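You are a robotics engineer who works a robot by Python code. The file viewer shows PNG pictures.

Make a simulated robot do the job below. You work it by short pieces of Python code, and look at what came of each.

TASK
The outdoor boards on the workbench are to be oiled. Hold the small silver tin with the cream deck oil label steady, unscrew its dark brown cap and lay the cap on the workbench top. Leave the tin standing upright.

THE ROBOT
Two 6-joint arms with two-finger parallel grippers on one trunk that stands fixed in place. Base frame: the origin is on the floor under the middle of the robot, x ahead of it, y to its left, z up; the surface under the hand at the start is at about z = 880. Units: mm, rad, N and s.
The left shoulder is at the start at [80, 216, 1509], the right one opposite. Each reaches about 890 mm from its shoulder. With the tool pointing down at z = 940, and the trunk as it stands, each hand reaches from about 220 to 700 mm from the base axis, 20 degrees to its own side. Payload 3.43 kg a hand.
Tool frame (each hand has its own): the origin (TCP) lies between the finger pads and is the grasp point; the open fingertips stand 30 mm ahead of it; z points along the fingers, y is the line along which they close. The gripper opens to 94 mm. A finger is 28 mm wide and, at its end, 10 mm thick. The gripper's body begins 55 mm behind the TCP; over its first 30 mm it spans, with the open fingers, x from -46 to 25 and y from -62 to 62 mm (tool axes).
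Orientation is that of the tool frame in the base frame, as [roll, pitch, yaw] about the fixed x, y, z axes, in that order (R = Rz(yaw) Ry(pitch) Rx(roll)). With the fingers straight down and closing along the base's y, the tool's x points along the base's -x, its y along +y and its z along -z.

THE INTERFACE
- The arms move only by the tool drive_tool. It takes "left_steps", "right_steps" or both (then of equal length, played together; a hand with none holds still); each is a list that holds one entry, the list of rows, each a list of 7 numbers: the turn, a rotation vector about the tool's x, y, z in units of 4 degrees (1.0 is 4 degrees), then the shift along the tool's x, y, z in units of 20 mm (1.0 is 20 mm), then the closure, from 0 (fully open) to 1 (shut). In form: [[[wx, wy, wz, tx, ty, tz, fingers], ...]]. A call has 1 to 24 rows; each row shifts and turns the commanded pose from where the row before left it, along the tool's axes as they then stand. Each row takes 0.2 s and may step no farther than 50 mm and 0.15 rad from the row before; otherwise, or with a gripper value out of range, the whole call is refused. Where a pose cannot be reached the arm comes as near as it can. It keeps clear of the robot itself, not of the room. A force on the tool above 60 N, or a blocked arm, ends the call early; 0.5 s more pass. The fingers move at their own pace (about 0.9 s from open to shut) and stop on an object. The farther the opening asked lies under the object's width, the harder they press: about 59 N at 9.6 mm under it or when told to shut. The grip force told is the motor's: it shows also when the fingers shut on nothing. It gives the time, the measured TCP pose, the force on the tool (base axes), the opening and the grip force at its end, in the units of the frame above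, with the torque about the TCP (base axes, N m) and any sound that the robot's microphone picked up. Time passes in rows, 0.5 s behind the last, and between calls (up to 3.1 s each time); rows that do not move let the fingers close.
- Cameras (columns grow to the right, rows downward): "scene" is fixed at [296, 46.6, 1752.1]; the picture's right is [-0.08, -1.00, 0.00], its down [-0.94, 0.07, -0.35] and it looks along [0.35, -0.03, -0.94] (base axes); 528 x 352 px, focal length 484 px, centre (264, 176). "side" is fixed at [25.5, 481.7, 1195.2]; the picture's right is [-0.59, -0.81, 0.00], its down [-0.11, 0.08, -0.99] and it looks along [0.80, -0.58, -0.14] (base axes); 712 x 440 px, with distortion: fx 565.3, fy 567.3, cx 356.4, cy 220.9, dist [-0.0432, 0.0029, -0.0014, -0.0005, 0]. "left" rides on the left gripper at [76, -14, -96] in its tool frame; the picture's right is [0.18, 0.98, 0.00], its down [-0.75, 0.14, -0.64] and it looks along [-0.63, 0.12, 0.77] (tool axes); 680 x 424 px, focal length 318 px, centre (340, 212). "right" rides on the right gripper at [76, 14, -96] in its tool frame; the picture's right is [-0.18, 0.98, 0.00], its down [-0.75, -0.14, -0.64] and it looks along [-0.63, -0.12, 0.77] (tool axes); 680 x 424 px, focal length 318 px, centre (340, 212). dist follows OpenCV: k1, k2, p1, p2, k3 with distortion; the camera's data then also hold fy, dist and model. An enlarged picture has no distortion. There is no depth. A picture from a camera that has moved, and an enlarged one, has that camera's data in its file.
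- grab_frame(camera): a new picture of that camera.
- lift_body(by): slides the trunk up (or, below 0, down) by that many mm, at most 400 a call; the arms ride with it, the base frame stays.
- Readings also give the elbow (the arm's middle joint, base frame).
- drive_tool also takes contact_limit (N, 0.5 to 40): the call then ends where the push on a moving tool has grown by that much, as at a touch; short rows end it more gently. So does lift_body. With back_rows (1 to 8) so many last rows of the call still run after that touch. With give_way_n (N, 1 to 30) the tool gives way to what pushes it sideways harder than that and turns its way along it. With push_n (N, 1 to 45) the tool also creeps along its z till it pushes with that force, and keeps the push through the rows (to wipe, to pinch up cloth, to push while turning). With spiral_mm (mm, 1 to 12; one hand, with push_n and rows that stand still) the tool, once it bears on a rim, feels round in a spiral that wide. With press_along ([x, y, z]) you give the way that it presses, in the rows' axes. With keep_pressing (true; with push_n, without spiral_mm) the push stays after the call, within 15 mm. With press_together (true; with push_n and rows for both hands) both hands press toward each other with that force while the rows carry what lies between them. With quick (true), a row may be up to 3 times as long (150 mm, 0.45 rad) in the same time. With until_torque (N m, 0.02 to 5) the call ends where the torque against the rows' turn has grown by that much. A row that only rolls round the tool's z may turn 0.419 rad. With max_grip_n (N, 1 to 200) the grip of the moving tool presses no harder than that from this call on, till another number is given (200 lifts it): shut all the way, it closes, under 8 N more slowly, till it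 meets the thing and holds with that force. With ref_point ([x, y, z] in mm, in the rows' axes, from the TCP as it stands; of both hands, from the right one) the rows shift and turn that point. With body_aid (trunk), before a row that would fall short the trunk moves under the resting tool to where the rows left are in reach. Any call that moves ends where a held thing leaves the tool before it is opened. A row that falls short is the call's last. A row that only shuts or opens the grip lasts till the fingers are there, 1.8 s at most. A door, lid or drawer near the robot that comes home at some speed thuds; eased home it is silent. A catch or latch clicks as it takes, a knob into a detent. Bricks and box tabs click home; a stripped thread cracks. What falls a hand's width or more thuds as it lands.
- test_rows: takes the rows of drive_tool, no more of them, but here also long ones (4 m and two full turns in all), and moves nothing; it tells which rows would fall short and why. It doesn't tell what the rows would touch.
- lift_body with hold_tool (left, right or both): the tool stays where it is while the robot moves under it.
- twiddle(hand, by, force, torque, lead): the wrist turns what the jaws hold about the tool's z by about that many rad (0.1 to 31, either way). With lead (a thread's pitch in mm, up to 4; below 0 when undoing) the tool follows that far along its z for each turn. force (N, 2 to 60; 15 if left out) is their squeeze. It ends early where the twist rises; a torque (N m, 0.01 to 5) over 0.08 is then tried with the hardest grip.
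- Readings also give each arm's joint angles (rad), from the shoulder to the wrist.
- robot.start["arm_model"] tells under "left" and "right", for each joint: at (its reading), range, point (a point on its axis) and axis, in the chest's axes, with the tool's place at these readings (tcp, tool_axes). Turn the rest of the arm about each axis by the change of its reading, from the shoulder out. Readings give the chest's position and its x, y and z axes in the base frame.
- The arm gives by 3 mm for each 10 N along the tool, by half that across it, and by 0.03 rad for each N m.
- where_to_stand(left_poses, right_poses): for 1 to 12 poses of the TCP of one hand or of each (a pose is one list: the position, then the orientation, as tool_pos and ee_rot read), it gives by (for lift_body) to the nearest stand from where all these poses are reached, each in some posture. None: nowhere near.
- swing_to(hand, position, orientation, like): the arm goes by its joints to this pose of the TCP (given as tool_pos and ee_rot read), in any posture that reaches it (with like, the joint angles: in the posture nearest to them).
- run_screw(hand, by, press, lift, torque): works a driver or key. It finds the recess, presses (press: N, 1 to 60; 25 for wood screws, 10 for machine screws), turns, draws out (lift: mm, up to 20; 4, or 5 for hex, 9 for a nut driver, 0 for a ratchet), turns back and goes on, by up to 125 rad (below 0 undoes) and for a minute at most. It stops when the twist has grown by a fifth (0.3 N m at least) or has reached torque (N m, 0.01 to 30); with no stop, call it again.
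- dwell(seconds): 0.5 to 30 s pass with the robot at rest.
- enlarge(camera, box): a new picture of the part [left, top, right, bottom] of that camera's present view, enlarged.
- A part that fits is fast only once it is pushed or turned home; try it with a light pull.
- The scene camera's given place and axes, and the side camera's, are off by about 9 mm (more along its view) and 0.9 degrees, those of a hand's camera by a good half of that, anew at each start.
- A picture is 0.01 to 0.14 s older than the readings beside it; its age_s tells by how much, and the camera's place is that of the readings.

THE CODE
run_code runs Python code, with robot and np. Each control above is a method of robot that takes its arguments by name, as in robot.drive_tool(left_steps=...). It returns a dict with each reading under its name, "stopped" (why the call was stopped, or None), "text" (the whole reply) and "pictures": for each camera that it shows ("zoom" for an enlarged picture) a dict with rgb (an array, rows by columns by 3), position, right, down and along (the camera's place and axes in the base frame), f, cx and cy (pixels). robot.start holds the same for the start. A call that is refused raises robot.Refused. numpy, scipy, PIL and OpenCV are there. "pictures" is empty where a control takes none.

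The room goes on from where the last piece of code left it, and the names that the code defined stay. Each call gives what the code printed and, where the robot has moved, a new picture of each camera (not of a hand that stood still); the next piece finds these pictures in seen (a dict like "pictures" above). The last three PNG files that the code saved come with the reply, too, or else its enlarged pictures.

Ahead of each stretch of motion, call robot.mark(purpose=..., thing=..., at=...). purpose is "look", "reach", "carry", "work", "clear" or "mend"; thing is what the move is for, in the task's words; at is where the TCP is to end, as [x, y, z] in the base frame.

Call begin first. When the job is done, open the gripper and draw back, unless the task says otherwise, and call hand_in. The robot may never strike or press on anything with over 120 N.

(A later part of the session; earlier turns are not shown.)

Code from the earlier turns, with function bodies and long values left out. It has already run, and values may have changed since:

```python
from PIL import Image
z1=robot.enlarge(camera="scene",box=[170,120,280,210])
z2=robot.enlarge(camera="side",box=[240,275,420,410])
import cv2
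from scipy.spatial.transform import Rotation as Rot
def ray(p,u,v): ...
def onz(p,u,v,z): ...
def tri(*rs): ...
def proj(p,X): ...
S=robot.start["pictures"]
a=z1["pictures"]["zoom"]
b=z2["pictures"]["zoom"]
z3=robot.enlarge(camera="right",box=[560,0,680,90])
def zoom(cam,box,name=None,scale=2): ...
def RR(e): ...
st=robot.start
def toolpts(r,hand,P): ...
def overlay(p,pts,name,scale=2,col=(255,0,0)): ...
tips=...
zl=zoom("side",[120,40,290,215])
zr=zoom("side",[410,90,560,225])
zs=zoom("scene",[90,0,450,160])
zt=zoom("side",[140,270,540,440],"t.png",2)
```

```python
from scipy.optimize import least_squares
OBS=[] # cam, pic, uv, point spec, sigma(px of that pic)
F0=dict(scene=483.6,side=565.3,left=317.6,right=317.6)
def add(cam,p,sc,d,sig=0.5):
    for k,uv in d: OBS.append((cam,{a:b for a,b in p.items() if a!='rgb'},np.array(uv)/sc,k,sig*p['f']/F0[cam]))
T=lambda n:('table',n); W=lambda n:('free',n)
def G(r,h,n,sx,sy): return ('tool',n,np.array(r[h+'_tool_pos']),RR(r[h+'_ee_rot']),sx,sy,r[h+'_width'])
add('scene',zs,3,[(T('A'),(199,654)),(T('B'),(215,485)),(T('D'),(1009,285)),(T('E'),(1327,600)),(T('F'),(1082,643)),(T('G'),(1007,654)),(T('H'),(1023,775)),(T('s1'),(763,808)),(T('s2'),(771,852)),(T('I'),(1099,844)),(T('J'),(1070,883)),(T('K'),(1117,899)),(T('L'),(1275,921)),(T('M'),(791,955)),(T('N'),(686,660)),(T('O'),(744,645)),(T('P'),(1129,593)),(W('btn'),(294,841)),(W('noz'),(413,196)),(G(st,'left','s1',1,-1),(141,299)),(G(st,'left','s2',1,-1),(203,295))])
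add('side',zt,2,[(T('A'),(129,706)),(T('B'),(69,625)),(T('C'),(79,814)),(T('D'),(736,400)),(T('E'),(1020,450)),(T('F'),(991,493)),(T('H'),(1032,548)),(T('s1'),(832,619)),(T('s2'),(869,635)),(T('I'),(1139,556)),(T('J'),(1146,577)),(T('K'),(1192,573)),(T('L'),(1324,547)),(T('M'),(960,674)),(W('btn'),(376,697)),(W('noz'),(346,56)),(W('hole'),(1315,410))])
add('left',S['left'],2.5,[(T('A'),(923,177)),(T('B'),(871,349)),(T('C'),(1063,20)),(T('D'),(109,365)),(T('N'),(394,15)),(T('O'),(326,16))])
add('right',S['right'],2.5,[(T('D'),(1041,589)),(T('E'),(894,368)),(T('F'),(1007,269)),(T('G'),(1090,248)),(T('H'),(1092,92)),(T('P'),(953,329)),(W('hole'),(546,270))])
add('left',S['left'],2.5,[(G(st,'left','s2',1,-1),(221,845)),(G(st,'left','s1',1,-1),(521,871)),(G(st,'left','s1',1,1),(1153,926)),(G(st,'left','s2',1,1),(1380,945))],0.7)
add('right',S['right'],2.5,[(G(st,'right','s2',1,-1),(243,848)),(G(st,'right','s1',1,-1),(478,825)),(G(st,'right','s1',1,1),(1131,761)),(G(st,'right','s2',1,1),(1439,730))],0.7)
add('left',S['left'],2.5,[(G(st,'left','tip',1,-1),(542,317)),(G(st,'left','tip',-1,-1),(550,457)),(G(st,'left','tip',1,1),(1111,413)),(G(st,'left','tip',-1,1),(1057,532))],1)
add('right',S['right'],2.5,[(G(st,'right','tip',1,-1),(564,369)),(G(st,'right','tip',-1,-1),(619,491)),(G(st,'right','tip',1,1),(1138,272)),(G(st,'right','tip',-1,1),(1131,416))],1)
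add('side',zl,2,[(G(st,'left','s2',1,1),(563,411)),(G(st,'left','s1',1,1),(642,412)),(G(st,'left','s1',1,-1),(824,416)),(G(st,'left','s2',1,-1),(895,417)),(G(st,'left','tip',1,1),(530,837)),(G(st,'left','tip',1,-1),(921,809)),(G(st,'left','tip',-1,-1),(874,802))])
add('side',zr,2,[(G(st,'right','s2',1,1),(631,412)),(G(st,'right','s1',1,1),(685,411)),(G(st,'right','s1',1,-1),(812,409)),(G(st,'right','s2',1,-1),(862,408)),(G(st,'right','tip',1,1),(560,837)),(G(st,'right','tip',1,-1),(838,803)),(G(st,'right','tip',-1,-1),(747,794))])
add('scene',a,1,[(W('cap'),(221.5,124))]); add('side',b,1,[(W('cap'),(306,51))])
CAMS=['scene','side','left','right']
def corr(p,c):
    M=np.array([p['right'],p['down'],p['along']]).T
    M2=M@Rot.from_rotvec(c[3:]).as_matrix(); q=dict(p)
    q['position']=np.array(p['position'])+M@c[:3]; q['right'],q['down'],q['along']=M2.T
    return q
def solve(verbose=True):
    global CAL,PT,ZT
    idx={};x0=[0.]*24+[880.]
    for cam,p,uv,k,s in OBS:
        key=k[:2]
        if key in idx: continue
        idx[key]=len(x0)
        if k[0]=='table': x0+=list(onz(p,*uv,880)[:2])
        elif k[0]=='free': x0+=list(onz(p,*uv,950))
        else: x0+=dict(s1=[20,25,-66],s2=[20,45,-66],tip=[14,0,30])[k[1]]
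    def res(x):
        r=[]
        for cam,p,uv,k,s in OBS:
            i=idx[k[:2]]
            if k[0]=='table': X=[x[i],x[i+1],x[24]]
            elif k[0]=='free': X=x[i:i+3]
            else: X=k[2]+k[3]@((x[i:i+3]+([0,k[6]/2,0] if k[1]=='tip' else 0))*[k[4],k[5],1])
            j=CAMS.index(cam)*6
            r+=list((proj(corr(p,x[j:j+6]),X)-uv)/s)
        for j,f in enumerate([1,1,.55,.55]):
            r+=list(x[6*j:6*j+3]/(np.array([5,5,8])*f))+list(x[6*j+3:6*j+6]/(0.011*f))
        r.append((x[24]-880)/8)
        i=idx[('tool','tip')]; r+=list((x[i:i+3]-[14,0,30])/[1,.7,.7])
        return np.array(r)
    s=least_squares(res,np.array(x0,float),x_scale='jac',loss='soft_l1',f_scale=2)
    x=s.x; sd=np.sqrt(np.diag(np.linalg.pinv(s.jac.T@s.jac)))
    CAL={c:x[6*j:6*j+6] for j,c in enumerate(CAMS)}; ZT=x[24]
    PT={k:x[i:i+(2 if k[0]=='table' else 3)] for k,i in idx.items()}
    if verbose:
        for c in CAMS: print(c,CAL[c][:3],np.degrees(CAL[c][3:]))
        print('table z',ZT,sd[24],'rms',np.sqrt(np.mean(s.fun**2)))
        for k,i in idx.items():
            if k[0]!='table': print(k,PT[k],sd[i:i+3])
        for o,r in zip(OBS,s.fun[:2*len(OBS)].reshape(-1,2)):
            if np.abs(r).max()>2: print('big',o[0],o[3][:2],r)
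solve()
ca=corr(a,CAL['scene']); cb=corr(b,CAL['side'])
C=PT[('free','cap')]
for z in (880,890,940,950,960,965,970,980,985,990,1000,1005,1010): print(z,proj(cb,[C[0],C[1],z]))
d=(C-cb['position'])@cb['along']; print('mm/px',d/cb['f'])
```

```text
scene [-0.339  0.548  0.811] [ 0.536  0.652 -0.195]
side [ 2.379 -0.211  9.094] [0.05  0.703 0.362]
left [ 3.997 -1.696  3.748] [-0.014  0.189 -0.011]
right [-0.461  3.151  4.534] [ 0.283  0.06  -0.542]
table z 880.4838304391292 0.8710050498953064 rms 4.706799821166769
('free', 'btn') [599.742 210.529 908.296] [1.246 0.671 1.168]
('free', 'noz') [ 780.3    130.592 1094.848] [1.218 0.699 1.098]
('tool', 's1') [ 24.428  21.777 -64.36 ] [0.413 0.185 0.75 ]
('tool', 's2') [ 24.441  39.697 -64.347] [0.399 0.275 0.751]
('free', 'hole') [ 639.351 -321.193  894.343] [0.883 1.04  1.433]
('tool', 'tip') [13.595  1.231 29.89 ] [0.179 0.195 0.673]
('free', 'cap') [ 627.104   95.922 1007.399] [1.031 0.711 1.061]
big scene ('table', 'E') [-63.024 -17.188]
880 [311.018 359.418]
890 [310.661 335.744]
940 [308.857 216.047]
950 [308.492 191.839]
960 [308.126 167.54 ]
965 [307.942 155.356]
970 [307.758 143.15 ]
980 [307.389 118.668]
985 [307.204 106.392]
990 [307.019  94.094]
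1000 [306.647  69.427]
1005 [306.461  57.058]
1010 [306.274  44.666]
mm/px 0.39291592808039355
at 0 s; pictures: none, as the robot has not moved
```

```python
OBS=[o for o in OBS if not(o[0]=='scene' and o[3][:2]==('table','E'))]
add('scene',zs,3,[(T('E2'),(1327,600))]); add('right',S['right'],2.5,[(T('E2'),(751,340))])
solve(); C=PT[('free','cap')].copy()
AM=st['arm_model']; CH=np.array(st['chest position'])
def fk(h,q,ch=None):
    ch=CH if ch is None else ch
    m=AM[h]; R=np.eye(3); t=np.zeros(3); pts=[]
    for i in range(7):
        p=np.array(m['point'][i]); ax=np.array(m['axis'][i]); pts.append(R@p+t+ch)
        Ri=Rot.from_rotvec(ax*(q[i]-m['at'][i])).as_matrix()
        t=t+R@(p-Ri@p); R=R@Ri
    return R@np.array(m['tcp'])+t+ch, R@np.array(m['tool_axes']).T, np.array(pts)
def ik(h,P,R,q0,ch=None):
    ii=[0,1,3,4,5,6]
    def f(x):
        q=np.zeros(7);q[ii]=x; p,r,_=fk(h,q,ch)
        return np.r_[p-P,200*Rot.from_matrix(r@R.T).as_rotvec()]
    s=least_squares(f,np.array(q0)[ii],method='lm'); q=np.zeros(7);q[ii]=s.x
    rg=np.array(AM[h]['range']); mar=np.minimum(q-rg[:,0],rg[:,1]-q)[ii].min()
    return q,np.linalg.norm(s.fun),mar
def Rside(az,pit):
    az,pit=np.radians([az,pit]); z=np.array([np.cos(pit)*np.cos(az),np.cos(pit)*np.sin(az),-np.sin(pit)])
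    x=np.array([0,0,1.])-z*z[2]; x/=np.linalg.norm(x); return np.array([x,np.cross(z,x),z]).T
def Rdown(yaw): return Rot.from_euler('z',yaw,degrees=True).as_matrix()@np.diag([-1.,1,-1])
for az in(-20,-35,-45,-60,-75,-90):
    R=Rside(az,15); q,e,m=ik('left',[C[0],C[1],940],R,[0,0.2,0,1.2,1.6,-1,1.3])
    q2,e2,m2=ik('left',[C[0],C[1],940],R,[0,0.2,0,1.2,-1.6,-1,-1.3])
    print(az,q,round(e,2),round(m,2),q2,'elbow',fk('left',q)[2][3],'wrist',fk('left',q)[2][5], 'turn',np.degrees(Rot.from_matrix(R@Rdown(0).T).magnitude()))
for yaw in(-90,-45,0,45,90,135,180):
    q,e,m=ik('right',[C[0],C[1],1022],Rdown(yaw),st['right_joint angles']); print(yaw,q,round(e,2),round(m,2),fk('right',q)[2][3])
cs=corr(zt,CAL['side']); cc=corr(S['scene'],CAL['scene'])
print('oak fl',tri(ray(cs,566/2,850/2),ray(cc,489/3,746/3)),'oak fr',tri(ray(cs,1163/2,618/2),ray(cc,919/3,698/3)))
print('white board',tri(ray(cs,420/2,859/2),ray(cc,428/3,717/3)))
cl=corr(S['left'],CAL['left']);print('cedar',tri(ray(cl,1142/2.5,155/2.5),ray(corr(S['side'],CAL['side']),226/2,822/2)))
```

```text
scene [-0.901  0.997  0.453] [ 0.551  0.688 -0.111]
side [ 2.637 -0.189  8.946] [0.051 0.686 0.366]
left [ 4.013 -1.687  3.732] [-0.011  0.183 -0.004]
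right [-0.508  3.149  4.515] [ 0.278  0.088 -0.558]
table z 880.4838514971262 0.8682558078815032 rms 0.3686300987226182
('free', 'btn') [599.764 210.543 908.246] [1.247 0.67  1.167]
('free', 'noz') [ 780.425  130.484 1094.804] [1.216 0.696 1.097]
('tool', 's1') [ 24.465  21.764 -64.391] [0.413 0.184 0.75 ]
('tool', 's2') [ 24.462  39.686 -64.368] [0.399 0.274 0.751]
('free', 'hole') [ 639.446 -321.161  894.291] [0.881 1.038 1.433]
('tool', 'tip') [13.599  1.237 29.89 ] [0.179 0.195 0.673]
('free', 'cap') [ 627.001   95.951 1007.399] [1.03  0.709 1.06 ]
-20 [-0.142  0.148  0.     1.002  2.217 -0.251  0.854] 0.0 0.64 [-0.142  0.148  0.     1.002 -0.923  0.252 -2.288] elbow [ 168.938  202.631 1156.542] wrist [440.892 163.614 993.011] turn 164.1629998415431
-35 [-0.015  0.218  0.     0.905  1.775 -0.586  1.153] 0.0 0.87 [-0.015  0.219  0.     0.904 -1.366  0.587 -1.989] elbow [ 194.484  213.636 1163.765] wrist [464.743 209.488 992.98 ] turn 152.39616589816762
-45 [ 0.051  0.307  0.     0.773  1.678 -0.805  1.138] 0.0 0.74 [ 0.051  0.308  0.     0.771 -1.463  0.805 -2.004] elbow [ 224.643  222.701 1175.351] wrist [486.923 235.938 992.982] turn 144.6517048889842
-60 [ 0.115  0.616  0.     0.218  1.645 -1.09   0.871] 1.31 0.18 [ 0.115  0.616  0.     0.218 -1.497  1.09  -2.271] elbow [ 317.912  242.827 1235.204] wrist [526.847 266.881 994.388] turn 133.25883042570723
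-75 [ 0.133  0.667  0.     0.218  1.433 -1.22   0.923] 25.51 0.18 [ 0.133  0.667  0.     0.218 -1.708  1.22  -2.219] elbow [ 331.041  248.885 1247.88 ] wrist [ 551.502  278.276 1018.189] turn 122.2418119651448
-90 [ 0.132  0.715  0.     0.218  1.262 -1.34   0.926] 51.05 0.18 [ 0.132  0.715  0.     0.218 -1.879  1.34  -2.215] elbow [ 343.098  250.223 1260.202] wrist [ 574.144  280.806 1041.325] turn 111.75203816001061
-90 [-0.518  1.045  0.     0.218  0.    -1.248  2.089] 4.61 0.18 [ 368.338  -51.463 1359.783]
-45 [-0.518  1.045  0.     0.218  0.    -1.248  1.303] 4.59 0.18 [ 368.335  -51.462 1359.779]
0 [-0.518  1.045  0.     0.218  0.    -1.248  0.518] 4.57 0.18 [ 368.34   -51.472 1359.776]
45 [-0.518  1.045  0.     0.218  0.    -1.248 -0.267] 4.57 0.18 [ 368.349  -51.488 1359.776]
90 [-0.518  1.045  0.     0.218  0.    -1.248 -1.053] 4.58 0.18 [ 368.357  -51.5   1359.778]
135 [-0.518  1.045  0.     0.218  0.    -1.248 -1.838] 4.6 0.18 [ 368.36   -51.501 1359.782]
180 [-0.518  1.045  0.     0.218  0.    -1.248  3.659] 4.62 -0.66 [ 368.355  -51.491 1359.785]
oak fl (array([494.167, 201.99 , 898.648]), [np.float64(0.34418892133807927), np.float64(0.344188921337916)]) oak fr (array([502.563, -56.493, 899.218]), [np.float64(0.5570393004375381), np.float64(0.5570393004375033)])
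white board (array([514.42 , 237.985, 899.1  ]), [np.float64(0.29325440427854405), np.float64(0.2932544042785729)])
cedar (array([671.755, 339.846, 898.033]), [np.float64(0.7835527935644445), np.float64(0.7835527935646431)])
at 0 s; pictures: none, as the robot has not moved
```

```python
from scipy.spatial.transform import Slerp
from scipy.spatial.distance import cdist
def rows_from(P0,R0,path,cl):
    rows=[];P,R=np.array(P0,float),R0
    cl=np.broadcast_to(cl,(len(path),))
    for (p,r),c in zip(path,cl):
        w=Rot.from_matrix(R.T@r).as_rotvec(); t=R.T@(np.array(p)-P)
        rows.append([*map(float,w/np.radians(4)),*map(float,t/20),float(c)]); P,R=np.array(p,float),r
    return [rows]
def box(x,y,z,n=4): return np.array([[i,j,k] for i in np.linspace(*x,n) for j in np.linspace(*y,n) for k in np.linspace(*z,n)])
def handpts(h,w=94):
    s=-1 if h=='left' else 1
    return np.vstack([box((-14,14),(w/2,w/2+15),(-55,30)),box((-14,14),(-w/2-15,-w/2),(-55,30)),box((-46,25),(-62,62),(-110,-55),7),box((70,110),(s*16-20,s*16+20),(-133,-93)),box((-38,38),(-38,38),(-245,-110),5)])
CYL=dict(tin=(627,96,34,985),cap=(627,96,17,1008),cup=(638,-30,44,940),spray=(825,133,50,1112),beaker=(825,340,75,1045))
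def clear(X):
    o={k:np.hypot(np.maximum(np.hypot(X[:,0]-c[0],X[:,1]-c[1])-c[2],0),np.maximum(X[:,2]-c[3],0)).min() for k,c in CYL.items()}
    o['zmin']=X[:,2].min(); return {k:int(v) for k,v in o.items()}
DZ=-90; ch2=CH+[0,0,DZ]
RL=Rside(-30,12); GL=np.array([C[0],C[1],943.]); PREL=GL-85*RL[:,2]
RRt=Rdown(-120); HOV=np.array([C[0],C[1],1065.])
def ease(n,ramp=3):
    v=np.minimum(np.minimum(np.arange(1,n+1),np.arange(n,0,-1)),ramp).astype(float); return np.cumsum(v)/v.sum()
def plan(PL0,RL0,PR0,RR0):
    s=ease(24); 
    def bez(a,b,c,t): return (1-t)**2*a+2*t*(1-t)*b+t*t*c
    sl=Slerp([0,1],Rot.from_matrix([RL0,RL])); sr=Slerp([0,1],Rot.from_matrix([RR0,RRt]))
    s=np.clip(s,0,1)
    pl=[(bez(PL0,np.array([560,200,1030.]),PREL,t),sl(t).as_matrix()) for t in s]
    pr=[(bez(PR0,np.array([615,-110,1065.]),HOV,t),sr(t).as_matrix()) for t in s]
    return pl,pr
pl,pr=plan(np.array(st['left_tool_pos'])+[0,0,DZ],RR(st['left_ee_rot']),np.array(st['right_tool_pos'])+[0,0,DZ],RR(st['right_ee_rot']))
ql,qr=st['left_joint angles'],st['right_joint angles']
for (p,r),(p2,r2) in zip(pl,pr):
    ql,e,m=ik('left',p,r,ql,ch2); qr,e2,m2=ik('right',p2,r2,qr,ch2)
    XL=p+handpts('left')@r.T; XR=p2+handpts('right')@r2.T
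    print(ql.round(2),round(e,1),round(m,2),clear(XL),'|',round(e2,1),round(m2,2),list(clear(XR).values()),int(cdist(XL,XR).min()))
print(qr, ik('left',GL,RL,ql,ch2), fk('left',ql,ch2)[2])
XL=GL+handpts('left',68)@RL.T
print([ (y,int(cdist(XL,np.array([C[0],C[1],1022])+handpts('right',40)@Rdown(y).T).min())) for y in range(-120,200,30)])
```

```text
[ 0.01  0.81  0.    1.1   0.03 -1.92  0.03] 0.0 0.09 {'tin': 61, 'cap': 59, 'cup': 170, 'spray': 51, 'beaker': 73, 'zmin': 1032} | 0.0 0.01 [188, 204, 76, 259, 422, 995] 280
[ 0.03  0.79  0.    1.13  0.08 -1.94  0.1 ] 0.0 0.07 {'tin': 60, 'cap': 55, 'cup': 167, 'spray': 55, 'beaker': 82, 'zmin': 1026} | 0.0 0.01 [183, 199, 75, 255, 419, 998] 273
[ 0.05  0.76  0.    1.17  0.17 -1.96  0.2 ] 0.0 0.05 {'tin': 59, 'cap': 51, 'cup': 165, 'spray': 61, 'beaker': 84, 'zmin': 1018} | 0.0 -0.0 [174, 190, 74, 249, 415, 1001] 261
[ 0.08  0.73  0.    1.21  0.25 -1.97  0.31] 0.0 0.03 {'tin': 58, 'cap': 49, 'cup': 163, 'spray': 69, 'beaker': 90, 'zmin': 1010} | 0.0 -0.01 [165, 181, 72, 244, 410, 1004] 247
[ 0.1   0.69  0.    1.25  0.34 -1.98  0.42] 0.0 0.03 {'tin': 58, 'cap': 47, 'cup': 162, 'spray': 78, 'beaker': 99, 'zmin': 1003} | 0.0 -0.01 [157, 172, 71, 239, 403, 1008] 235
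[ 0.13  0.65  0.    1.29  0.43 -1.97  0.52] 0.0 0.04 {'tin': 57, 'cap': 46, 'cup': 161, 'spray': 87, 'beaker': 109, 'zmin': 996} | 0.0 -0.01 [149, 164, 72, 234, 393, 1010] 224
[ 0.15  0.61  0.    1.33  0.51 -1.96  0.63] 0.0 0.05 {'tin': 56, 'cap': 46, 'cup': 161, 'spray': 97, 'beaker': 115, 'zmin': 989} | 0.0 -0.02 [142, 156, 73, 229, 383, 1013] 212
[ 0.17  0.57  0.    1.37  0.59 -1.93  0.73] 0.0 0.08 {'tin': 55, 'cap': 45, 'cup': 161, 'spray': 108, 'beaker': 120, 'zmin': 982} | 0.0 -0.02 [135, 148, 76, 222, 373, 1016] 195
[ 0.2   0.52  0.    1.41  0.66 -1.9   0.83] 0.0 0.11 {'tin': 54, 'cap': 44, 'cup': 162, 'spray': 112, 'beaker': 120, 'zmin': 976} | 0.0 -0.02 [128, 141, 78, 213, 363, 1018] 179
[ 0.22  0.47  0.    1.45  0.73 -1.85  0.92] 0.0 0.15 {'tin': 52, 'cap': 43, 'cup': 162, 'spray': 115, 'beaker': 119, 'zmin': 971} | 0.0 -0.02 [121, 134, 80, 202, 353, 1020] 166
[ 0.23  0.42  0.    1.48  0.79 -1.8   1.01] 0.0 0.2 {'tin': 50, 'cap': 42, 'cup': 163, 'spray': 119, 'beaker': 120, 'zmin': 966} | 0.0 -0.01 [115, 127, 83, 191, 342, 1023] 155
[ 0.25  0.37  0.    1.51  0.85 -1.75  1.09] 0.0 0.26 {'tin': 48, 'cap': 42, 'cup': 162, 'spray': 122, 'beaker': 123, 'zmin': 962} | 0.0 -0.01 [109, 120, 84, 180, 325, 1024] 146
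[ 0.26  0.32  0.    1.54  0.9  -1.68  1.17] 0.0 0.33 {'tin': 46, 'cap': 41, 'cup': 162, 'spray': 126, 'beaker': 129, 'zmin': 958} | 0.0 -0.0 [104, 113, 86, 170, 307, 1026] 140
[ 0.27  0.27  0.    1.57  0.95 -1.61  1.24] 0.0 0.4 {'tin': 43, 'cap': 41, 'cup': 161, 'spray': 130, 'beaker': 137, 'zmin': 955} | 0.0 0.0 [98, 107, 88, 160, 290, 1028] 133
[ 0.28  0.21  0.    1.6   1.   -1.53  1.31] 0.0 0.48 {'tin': 41, 'cap': 41, 'cup': 155, 'spray': 134, 'beaker': 146, 'zmin': 952} | 0.0 0.01 [91, 99, 89, 150, 274, 1029] 124
[ 0.28  0.16  0.    1.62  1.04 -1.44  1.37] 0.0 0.57 {'tin': 39, 'cap': 41, 'cup': 148, 'spray': 139, 'beaker': 156, 'zmin': 949} | 0.0 0.02 [84, 90, 90, 141, 258, 1030] 119
[ 0.27  0.11  0.    1.64  1.07 -1.35  1.44] 0.0 0.66 {'tin': 36, 'cap': 43, 'cup': 140, 'spray': 143, 'beaker': 167, 'zmin': 947} | 0.0 0.04 [77, 82, 92, 132, 243, 1031] 117
[ 0.26  0.06  0.    1.65  1.11 -1.25  1.5 ] 0.0 0.76 {'tin': 35, 'cap': 44, 'cup': 132, 'spray': 147, 'beaker': 176, 'zmin': 946} | 0.0 0.06 [71, 73, 92, 120, 229, 1032] 105
[ 0.24  0.01  0.    1.66  1.14 -1.14  1.55] 0.0 0.87 {'tin': 33, 'cap': 46, 'cup': 124, 'spray': 150, 'beaker': 179, 'zmin': 944} | 0.0 0.08 [60, 58, 93, 110, 215, 1033] 84
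[ 0.21 -0.04  0.    1.67  1.18 -1.02  1.61] 0.0 0.9 {'tin': 32, 'cap': 48, 'cup': 115, 'spray': 153, 'beaker': 182, 'zmin': 938} | 0.0 0.1 [53, 45, 94, 101, 202, 1034] 70
[ 0.18 -0.08  0.    1.67  1.21 -0.89  1.67] 0.0 0.89 {'tin': 33, 'cap': 50, 'cup': 107, 'spray': 157, 'beaker': 186, 'zmin': 934} | 0.0 0.13 [50, 37, 97, 93, 190, 1034] 65
[ 0.13 -0.11  0.    1.67  1.24 -0.76  1.73] 0.0 0.9 {'tin': 34, 'cap': 51, 'cup': 98, 'spray': 161, 'beaker': 190, 'zmin': 930} | 0.0 0.16 [50, 35, 101, 87, 179, 1034] 65
[ 0.09 -0.13  0.    1.66  1.26 -0.66  1.77] 0.0 0.9 {'tin': 35, 'cap': 52, 'cup': 92, 'spray': 163, 'beaker': 191, 'zmin': 928} | 0.0 0.19 [51, 38, 103, 84, 172, 1034] 68
[ 0.07 -0.14  0.    1.66  1.27 -0.61  1.79] 0.0 0.9 {'tin': 35, 'cap': 52, 'cup': 90, 'spray': 165, 'beaker': 192, 'zmin': 927} | 0.0 0.2 [51, 40, 105, 82, 169, 1035] 71
[-0.518  0.928  0.     0.877  0.    -1.806  2.612] (array([-0.051,  0.072,  0.   ,  1.377,  1.348, -0.474,  1.715]), np.float64(1.6980614643685048e-13), np.float64(1.1887718543674837)) [[  79.8    215.4   1521.4  ]
 [  79.8    215.398 1419.5  ]
 [  64.943  214.282 1311.774]
 [  66.758  214.39  1055.471]
 [ 166.266  221.78  1013.614]
 [ 381.307  237.78  1003.163]
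 [ 440.652  203.587  988.701]]
[(-120, 9), (-90, 9), (-60, 23), (-30, 31), (0, 17), (30, 7), (60, 9), (90, 6), (120, 13), (150, 23), (180, 9)]
at 0 s; pictures: none, as the robot has not moved
```

```python
DZ=-65; ch2=CH+[0,0,DZ]
def bez(a,b,c,t): return (1-t)**2*np.array(a)+2*t*(1-t)*np.array(b)+t*t*np.array(c)
def plan(PL0,RL0,PR0,RR0):
    s=np.clip(ease(24),0,1)
    q0=ik('left',PL0,RL0,st['left_joint angles'],ch2)[0]; q1=ik('left',PREL,RL,[0.07,-.14,0,1.66,1.27,-.61,1.79],ch2)[0]
    sr=Slerp([0,1],Rot.from_matrix([RR0,RRt]))
    pl=[(bez(PL0,[590,200,1050.],PREL,t),Rot.from_matrix(fk('left',q0+(q1-q0)*t,ch2)[1]).as_matrix()) for t in s]
    pr=[(bez(PR0,[640,-50,1055.],HOV,t),sr(t).as_matrix()) for t in s]
    return pl,pr
A0=(np.array(st['left_tool_pos'])+[0,0,DZ],RR(st['left_ee_rot']),np.array(st['right_tool_pos'])+[0,0,DZ],RR(st['right_ee_rot']))
pl,pr=plan(*A0)
ql,qr=st['left_joint angles'],st['right_joint angles']
for (p,r),(p2,r2) in zip(pl,pr):
    ql,e,m=ik('left',p,r,ql,ch2); qr,e2,m2=ik('right',p2,r2,qr,ch2)
    XL=p+handpts('left')@r.T; XR=p2+handpts('right')@r2.T
    print(ql.round(2),round(e,1),round(m,2),list(clear(XL).values()),'|',round(e2,1),round(m2,2),list(clear(XR).values()),int(cdist(XL,XR).min()))
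L=rows_from(A0[0],A0[1],pl,0); print(np.linalg.norm(np.array(L[0])[:,:3],axis=1).max()*np.radians(4))
print(ik('right',[C[0],C[1],1021],RRt,qr,ch2), ik('right',[545,-110,910],Rdown(90),[0,.3,0,1.2,0,-1.5,-1],ch2))
```

```text
[ 0.01  0.8   0.    1.12  0.02 -1.91  0.02] 0.0 0.1 [82, 74, 185, 61, 72, 1057] | 0.0 0.02 [189, 203, 94, 257, 423, 1019] 278
[ 0.02  0.76  0.    1.18  0.06 -1.91  0.06] 0.0 0.1 [81, 71, 182, 66, 78, 1051] | 0.0 0.02 [180, 194, 91, 249, 416, 1020] 269
[ 0.04  0.71  0.    1.26  0.13 -1.9   0.13] 0.0 0.11 [79, 68, 179, 73, 89, 1043] | 0.0 0.03 [167, 180, 86, 239, 407, 1020] 252
[ 0.06  0.66  0.    1.33  0.2  -1.89  0.21] 0.0 0.12 [78, 65, 177, 80, 101, 1035] | 0.0 0.03 [154, 167, 82, 229, 395, 1021] 234
[ 0.08  0.61  0.    1.39  0.27 -1.86  0.29] 0.0 0.14 [77, 64, 175, 88, 109, 1026] | 0.0 0.04 [142, 155, 81, 220, 384, 1021] 218
[ 0.1   0.57  0.    1.45  0.34 -1.83  0.37] 0.0 0.17 [76, 63, 174, 94, 114, 1018] | 0.0 0.05 [132, 144, 82, 212, 371, 1022] 203
[ 0.12  0.52  0.    1.49  0.41 -1.8   0.45] 0.0 0.21 [74, 62, 173, 96, 121, 1010] | 0.0 0.05 [122, 134, 82, 204, 357, 1022] 184
[ 0.14  0.47  0.    1.53  0.48 -1.76  0.53] 0.0 0.25 [73, 60, 173, 99, 129, 1002] | 0.0 0.06 [113, 124, 83, 195, 345, 1023] 164
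[ 0.16  0.43  0.    1.56  0.54 -1.71  0.61] 0.0 0.3 [73, 58, 173, 102, 137, 994] | 0.0 0.07 [106, 116, 84, 184, 333, 1024] 147
[ 0.18  0.38  0.    1.59  0.61 -1.66  0.69] 0.0 0.35 [71, 57, 173, 105, 142, 986] | 0.0 0.08 [99, 109, 84, 173, 322, 1024] 134
[ 0.2   0.33  0.    1.61  0.67 -1.6   0.78] 0.0 0.4 [67, 56, 172, 108, 144, 978] | 0.0 0.09 [93, 102, 85, 161, 311, 1025] 126
[ 0.21  0.29  0.    1.63  0.73 -1.54  0.85] 0.0 0.46 [61, 54, 171, 111, 143, 971] | 0.0 0.1 [88, 97, 86, 151, 296, 1026] 116
[ 0.22  0.24  0.    1.64  0.78 -1.48  0.93] 0.0 0.53 [55, 53, 168, 115, 142, 964] | 0.0 0.11 [83, 91, 86, 141, 278, 1026] 108
[ 0.23  0.2   0.    1.64  0.84 -1.41  1.01] 0.0 0.6 [50, 51, 159, 119, 143, 958] | 0.0 0.12 [78, 84, 87, 132, 262, 1027] 102
[ 0.23  0.16  0.    1.65  0.89 -1.34  1.09] 0.0 0.67 [45, 49, 150, 123, 147, 953] | 0.0 0.13 [73, 78, 88, 124, 247, 1028] 101
[ 0.23  0.11  0.    1.65  0.95 -1.26  1.16] 0.0 0.75 [42, 47, 142, 128, 153, 949] | 0.0 0.15 [68, 72, 89, 116, 233, 1029] 103
[ 0.23  0.07  0.    1.64  1.   -1.18  1.24] 0.0 0.83 [40, 45, 133, 133, 163, 946] | 0.0 0.16 [64, 67, 90, 110, 220, 1029] 109
[ 0.22  0.03  0.    1.64  1.06 -1.09  1.31] 0.0 0.91 [38, 44, 125, 139, 168, 943] | 0.0 0.18 [55, 53, 91, 104, 208, 1030] 90
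[ 0.21 -0.01  0.    1.63  1.12 -1.01  1.38] 0.0 0.94 [37, 45, 117, 144, 171, 942] | 0.0 0.19 [50, 42, 93, 99, 198, 1031] 73
[ 0.18 -0.04  0.    1.62  1.17 -0.91  1.45] 0.0 0.95 [35, 47, 109, 148, 175, 938] | 0.0 0.21 [48, 35, 96, 95, 189, 1032] 64
[ 0.15 -0.07  0.    1.6   1.24 -0.81  1.53] 0.0 0.96 [33, 49, 102, 153, 181, 933] | 0.0 0.23 [48, 32, 98, 90, 181, 1033] 64
[ 0.12 -0.1   0.    1.59  1.31 -0.71  1.59] 0.0 0.98 [33, 50, 96, 159, 187, 929] | 0.0 0.25 [49, 35, 102, 86, 174, 1034] 65
[ 0.09 -0.12  0.    1.57  1.36 -0.63  1.63] 0.0 0.99 [34, 51, 92, 163, 191, 927] | 0.0 0.26 [50, 38, 104, 83, 170, 1034] 68
[ 0.07 -0.12  0.    1.57  1.38 -0.59  1.65] 0.0 1.0 [35, 52, 90, 165, 192, 927] | 0.0 0.27 [51, 40, 105, 82, 169, 1035] 71
0.15075644742091152
(array([-0.518,  0.924,  0.   ,  0.67 ,  0.   , -1.594,  2.612]), np.float64(1.9802140439443237e-13), np.float64(0.3896213180887753)) (array([-0.224,  0.345,  0.   ,  1.339,  0.   , -1.684, -1.347]), np.float64(1.969480368438214e-13), np.float64(0.32334402777646876))
at 0 s; pictures: none, as the robot has not moved
```

```python
def ease(n,ramp=2):
    v=np.minimum(np.minimum(np.arange(1,n+1),np.arange(n,0,-1)),ramp).astype(float); return np.clip(np.cumsum(v)/v.sum(),0,1)
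def pose(r,h): return np.array(r[h+'_tool_pos'],float),RR(r[h+'_ee_rot'])
robot.mark(purpose="reach",thing="small silver deck oil tin",at=[float(v) for v in PREL])
r=robot.lift_body(by=DZ); print(r['text'])
A0=(*pose(r,'left'),*pose(r,'right'))
pl,pr=plan(*A0)
L=rows_from(A0[0],A0[1],pl,0); Rr=rows_from(A0[2],A0[3],pr,np.linspace(0,0.36,24))
t=robot.test_rows(left_steps=L,right_steps=Rr); print(t)
```

```text
t: 1.4
left_tool_pos: [683.2, 216.0, 1089.6]
left_ee_rot: [3.141, 0.0, -3.14]
left_wrist_force: [0.4, 0.2, 0.2]
left_moment: [0.01, 0.0, -0.01]
left_width: 94.1
left_grasp_force: 0.1
left_joint angles: [0.0, 0.822, 0.0, 1.091, 0.0, -1.911, 0.0]
left_elbow: [371.6, 216.8, 1225.0]
right_tool_pos: [610.6, -190.2, 1048.4]
right_ee_rot: [-3.14, 0.001, 3.141]
right_wrist_force: [0.2, -0.9, -0.3]
right_moment: [0.0, -0.01, 0.03]
right_width: 94.0
right_grasp_force: 0.0
right_joint angles: [-0.049, 0.565, 0.0, 1.431, 0.0, -1.995, 0.049]
right_elbow: [305.6, -206.9, 1156.8]
trunk travel left (down, up): [-775.0, 65.0]
chest position: [-0.2, -0.3, 1443.2]
chest axes: [[1.0, 0.0, -0.0003], [0.0, 1.0, 0.0], [0.0003, 0.0, 1.0]]
{'stopped': None, 'text': 'every row is in reach', 'every row is in reach': '', 'pictures': {}}
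at 1 s; pictures: scene, right, left, side
```

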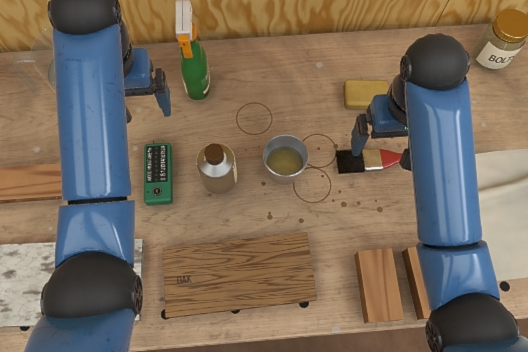

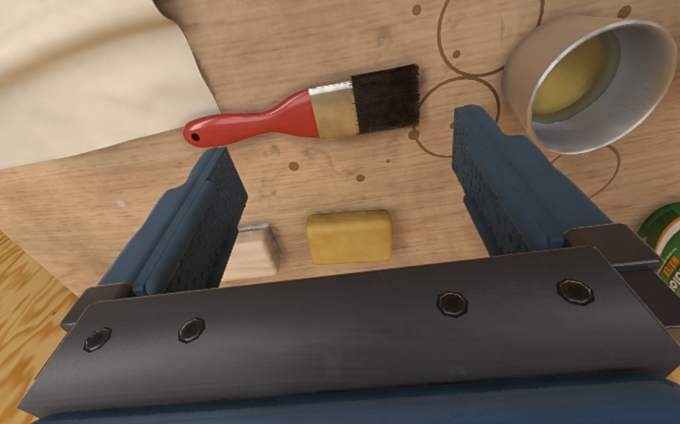

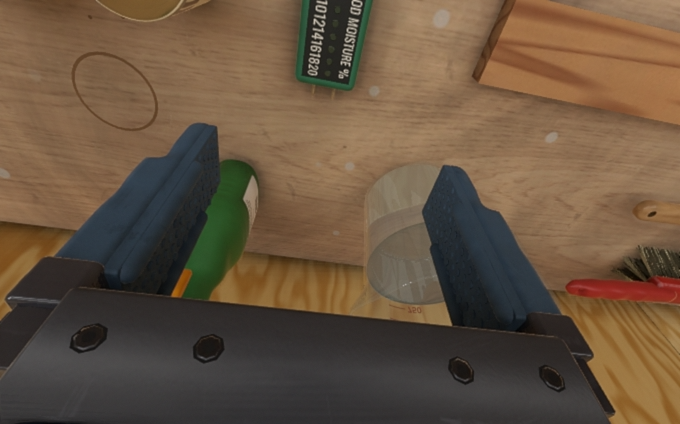

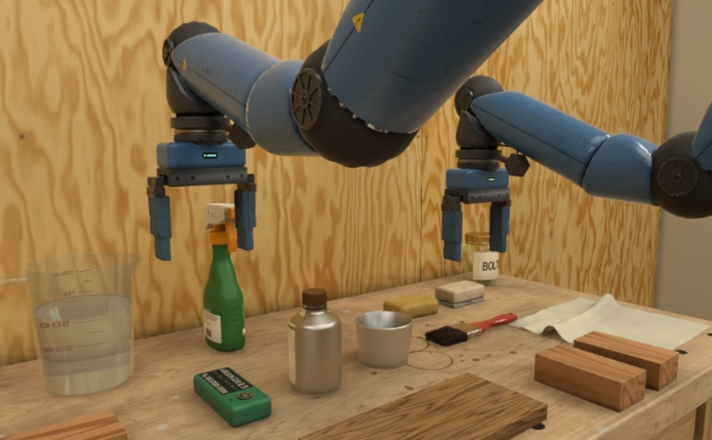

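```python
r=robot.drive_tool(left_steps=L,right_steps=Rr); print(r['text'])
r1=r
for h,P,R in(('left',PREL,RL),('right',HOV,RRt)):
    p,q=pose(r,h); print(h,p-P,Rot.from_matrix(R.T@q).as_rotvec())
```

```text
t: 6.7
left_tool_pos: [555.1, 136.3, 958.4]
left_ee_rot: [-3.141, -1.359, -0.53]
left_wrist_force: [-0.3, -0.2, -0.1]
left_moment: [0.0, 0.03, 0.01]
left_width: 94.1
left_grasp_force: 0.1
left_joint angles: [0.075, -0.124, 0.0, 1.567, 1.384, -0.599, 1.653]
left_elbow: [73.2, 214.1, 1078.3]
right_tool_pos: [625.6, 96.8, 1066.3]
right_ee_rot: [-3.138, 0.003, 1.048]
right_wrist_force: [-0.8, -0.2, -1.1]
right_moment: [-0.02, -0.03, 0.01]
right_width: 59.9
right_grasp_force: 0.1
right_joint angles: [-0.52, 0.918, 0.0, 0.827, 0.002, -1.749, 2.613]
right_elbow: [346.5, -63.7, 1252.7]
left joints allow a turn about the tool's z of: [4.538, -1.222]
right joints allow a turn about the tool's z of: [0.349, -5.585]
trunk travel left (down, up): [-775.0, 65.0]
chest position: [-0.5, -0.1, 1443.2]
chest axes: [[1.0, 0.0, -0.0002], [0.0, 1.0, -0.0001], [0.0002, 0.0001, 1.0]]
left [ 0.103 -1.223 -2.272] [-0.006 -0.002  0.001]
right [-1.401  0.849  1.3  ] [ 0.004 -0.003 -0.001]
at 7 s; pictures: scene, right, left, side
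```

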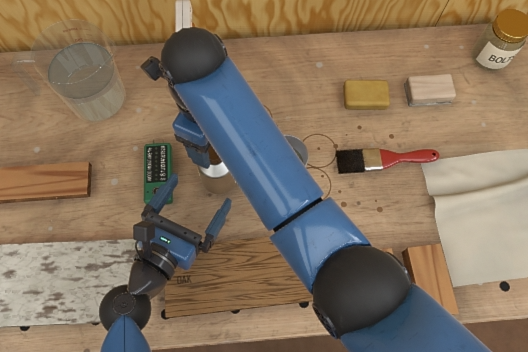

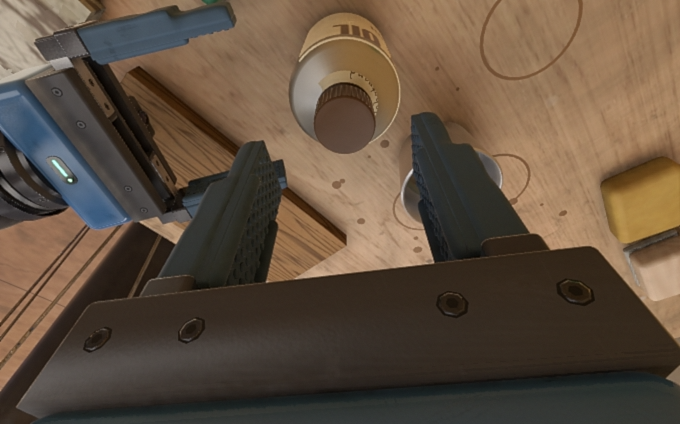

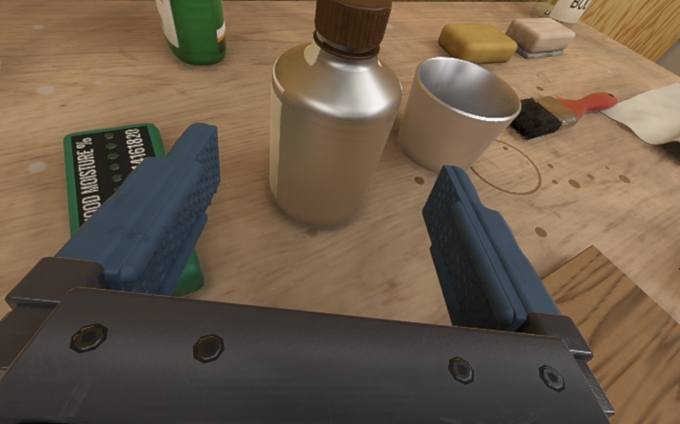

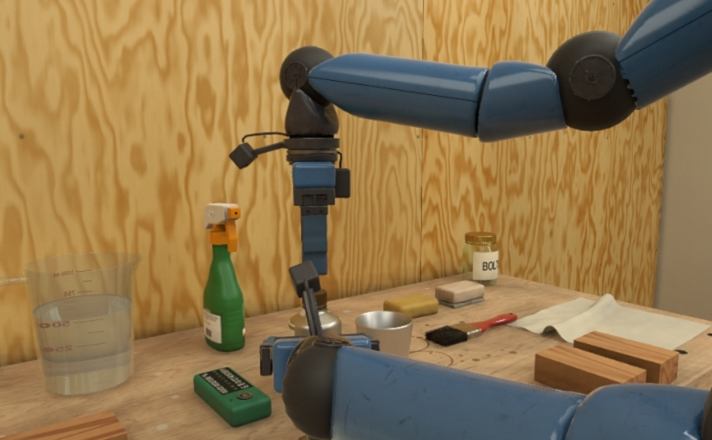

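```python
def circ(c,z,rad,n=40): return [[c[0]+rad*np.cos(t),c[1]+rad*np.sin(t),z] for t in np.linspace(0,2*np.pi,n,endpoint=False)]
def tinpts(c): return circ(c,1007.4,16.1)+circ(c,990.4,16.1)+circ(c,963,34)+circ(c,883,34)+[[c[0],c[1],1007.4]]
zr1=zoom('right',[240,0,460,170]); overlay(corr(zr1,CAL['right']),tinpts(C),'a.png')
zl1=zoom('left',[200,0,500,240]); overlay(corr(zl1,CAL['left']),tinpts(C),'b.png')
```

```text
at 7 s; pictures: a.png, b.png
```

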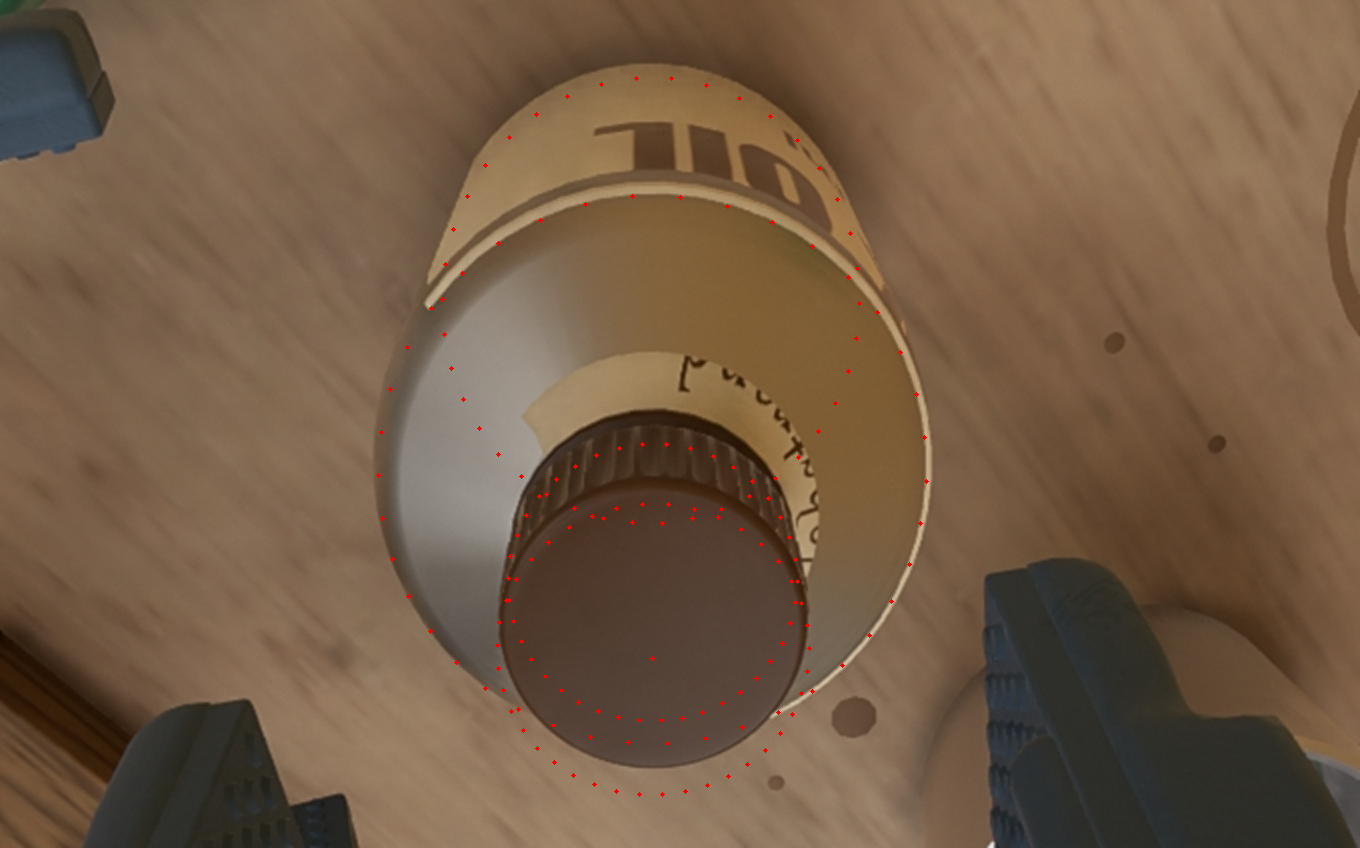

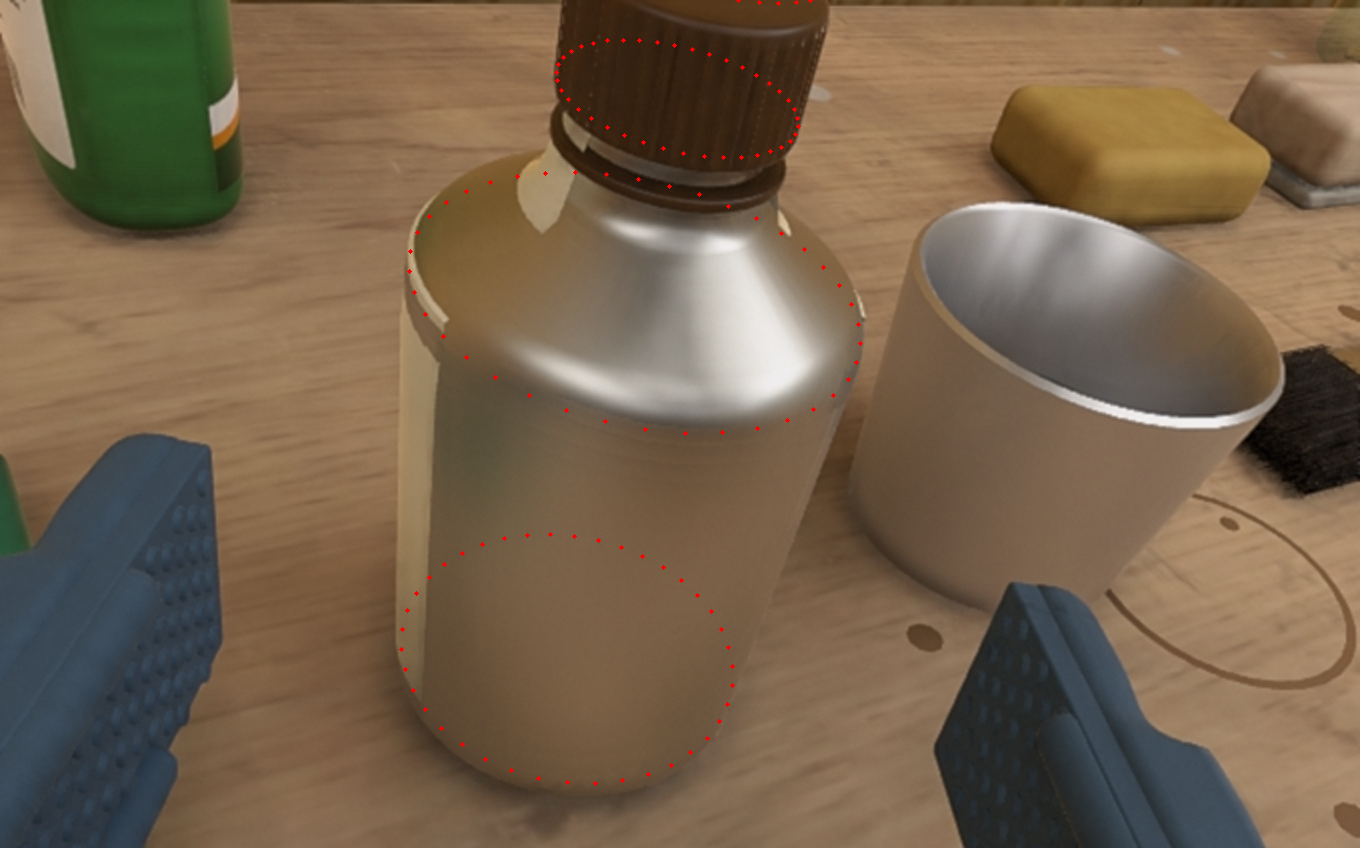

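```python
add('right',zr1,2,[(T('s1'),(854,717)),(T('s2'),(776,783)),(T('N'),(1115,343)),(T('O'),(1217,444)),(W('cap'),(653,630))])
add('left',zl1,2,[(T('s1'),(924,637)),(T('H'),(1229,523)),(T('D'),(817,93))])
add('left',seen['left'],1,[(T('A'),(37,167)),(T('B'),(45,90.5)),(T('M'),(541,233)),(T('K'),(574.5,183.5)),(T('L'),(624.5,178.5))],0.8)
add('right',seen['right'],1,[(T('M'),(336.5,185.5)),(G(r1,'left','s2',1,-1),(58,92.5)),(G(r1,'left','s1',1,-1),(81,124.5)),(G(r1,'left','s1',1,1),(127.5,188.5)),(G(r1,'left','s2',1,1),(143.5,210.5))],1)
solve(); C=PT[('free','cap')].copy()
def tinpts(c,zt=None):
    zt=c[2] if zt is None else zt
    return circ(c,zt-1,16.3)+circ(c,zt-18,16.3)+circ(c,961,34.5)+circ(c,883,34.5)+[[c[0],c[1],zt]]
overlay(corr(zr1,CAL['right']),tinpts(C),'a.png');overlay(corr(zl1,CAL['left']),tinpts(C),'b.png');overlay(corr(b,CAL['side']),tinpts(C),'c.png')
```

```text
scene [-2.053 -1.294  2.644] [ 0.398  0.762 -0.346]
side [4.861 1.154 9.123] [0.039 0.51  0.335]
left [ 3.88  -1.683  6.215] [ 0.295  0.223 -0.099]
right [-0.902  2.661  7.145] [ 0.189  0.355 -0.757]
table z 878.6834446860278 0.4062784365425512 rms 5.01990951020289
('free', 'btn') [599.519 210.347 906.574] [1.129 0.638 0.936]
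('free', 'noz') [ 780.124  131.15  1093.328] [1.177 0.662 0.872]
('tool', 's1') [ 24.274  21.234 -62.849] [0.371 0.17  0.476]
('tool', 's2') [ 24.003  38.931 -62.674] [0.339 0.252 0.479]
('free', 'hole') [ 641.636 -320.809  892.554] [0.745 0.93  1.254]
('tool', 'tip') [13.392  0.705 30.82 ] [0.192 0.18  0.413]
('free', 'cap') [ 627.982   96.754 1004.912] [0.324 0.361 0.77 ]
big right ('table', 'D') [-1.229 -2.199]
big right ('tool', 'tip') [-0.998 -2.61 ]
big left ('table', 'M') [-74.249  10.165]
big right ('tool', 's2') [6.412 1.302]
big right ('tool', 's1') [5.989 1.761]
big right ('tool', 's1') [4.529 0.366]
big right ('tool', 's2') [ 4.29  -0.551]
at 7 s; pictures: a.png, b.png, c.png
```

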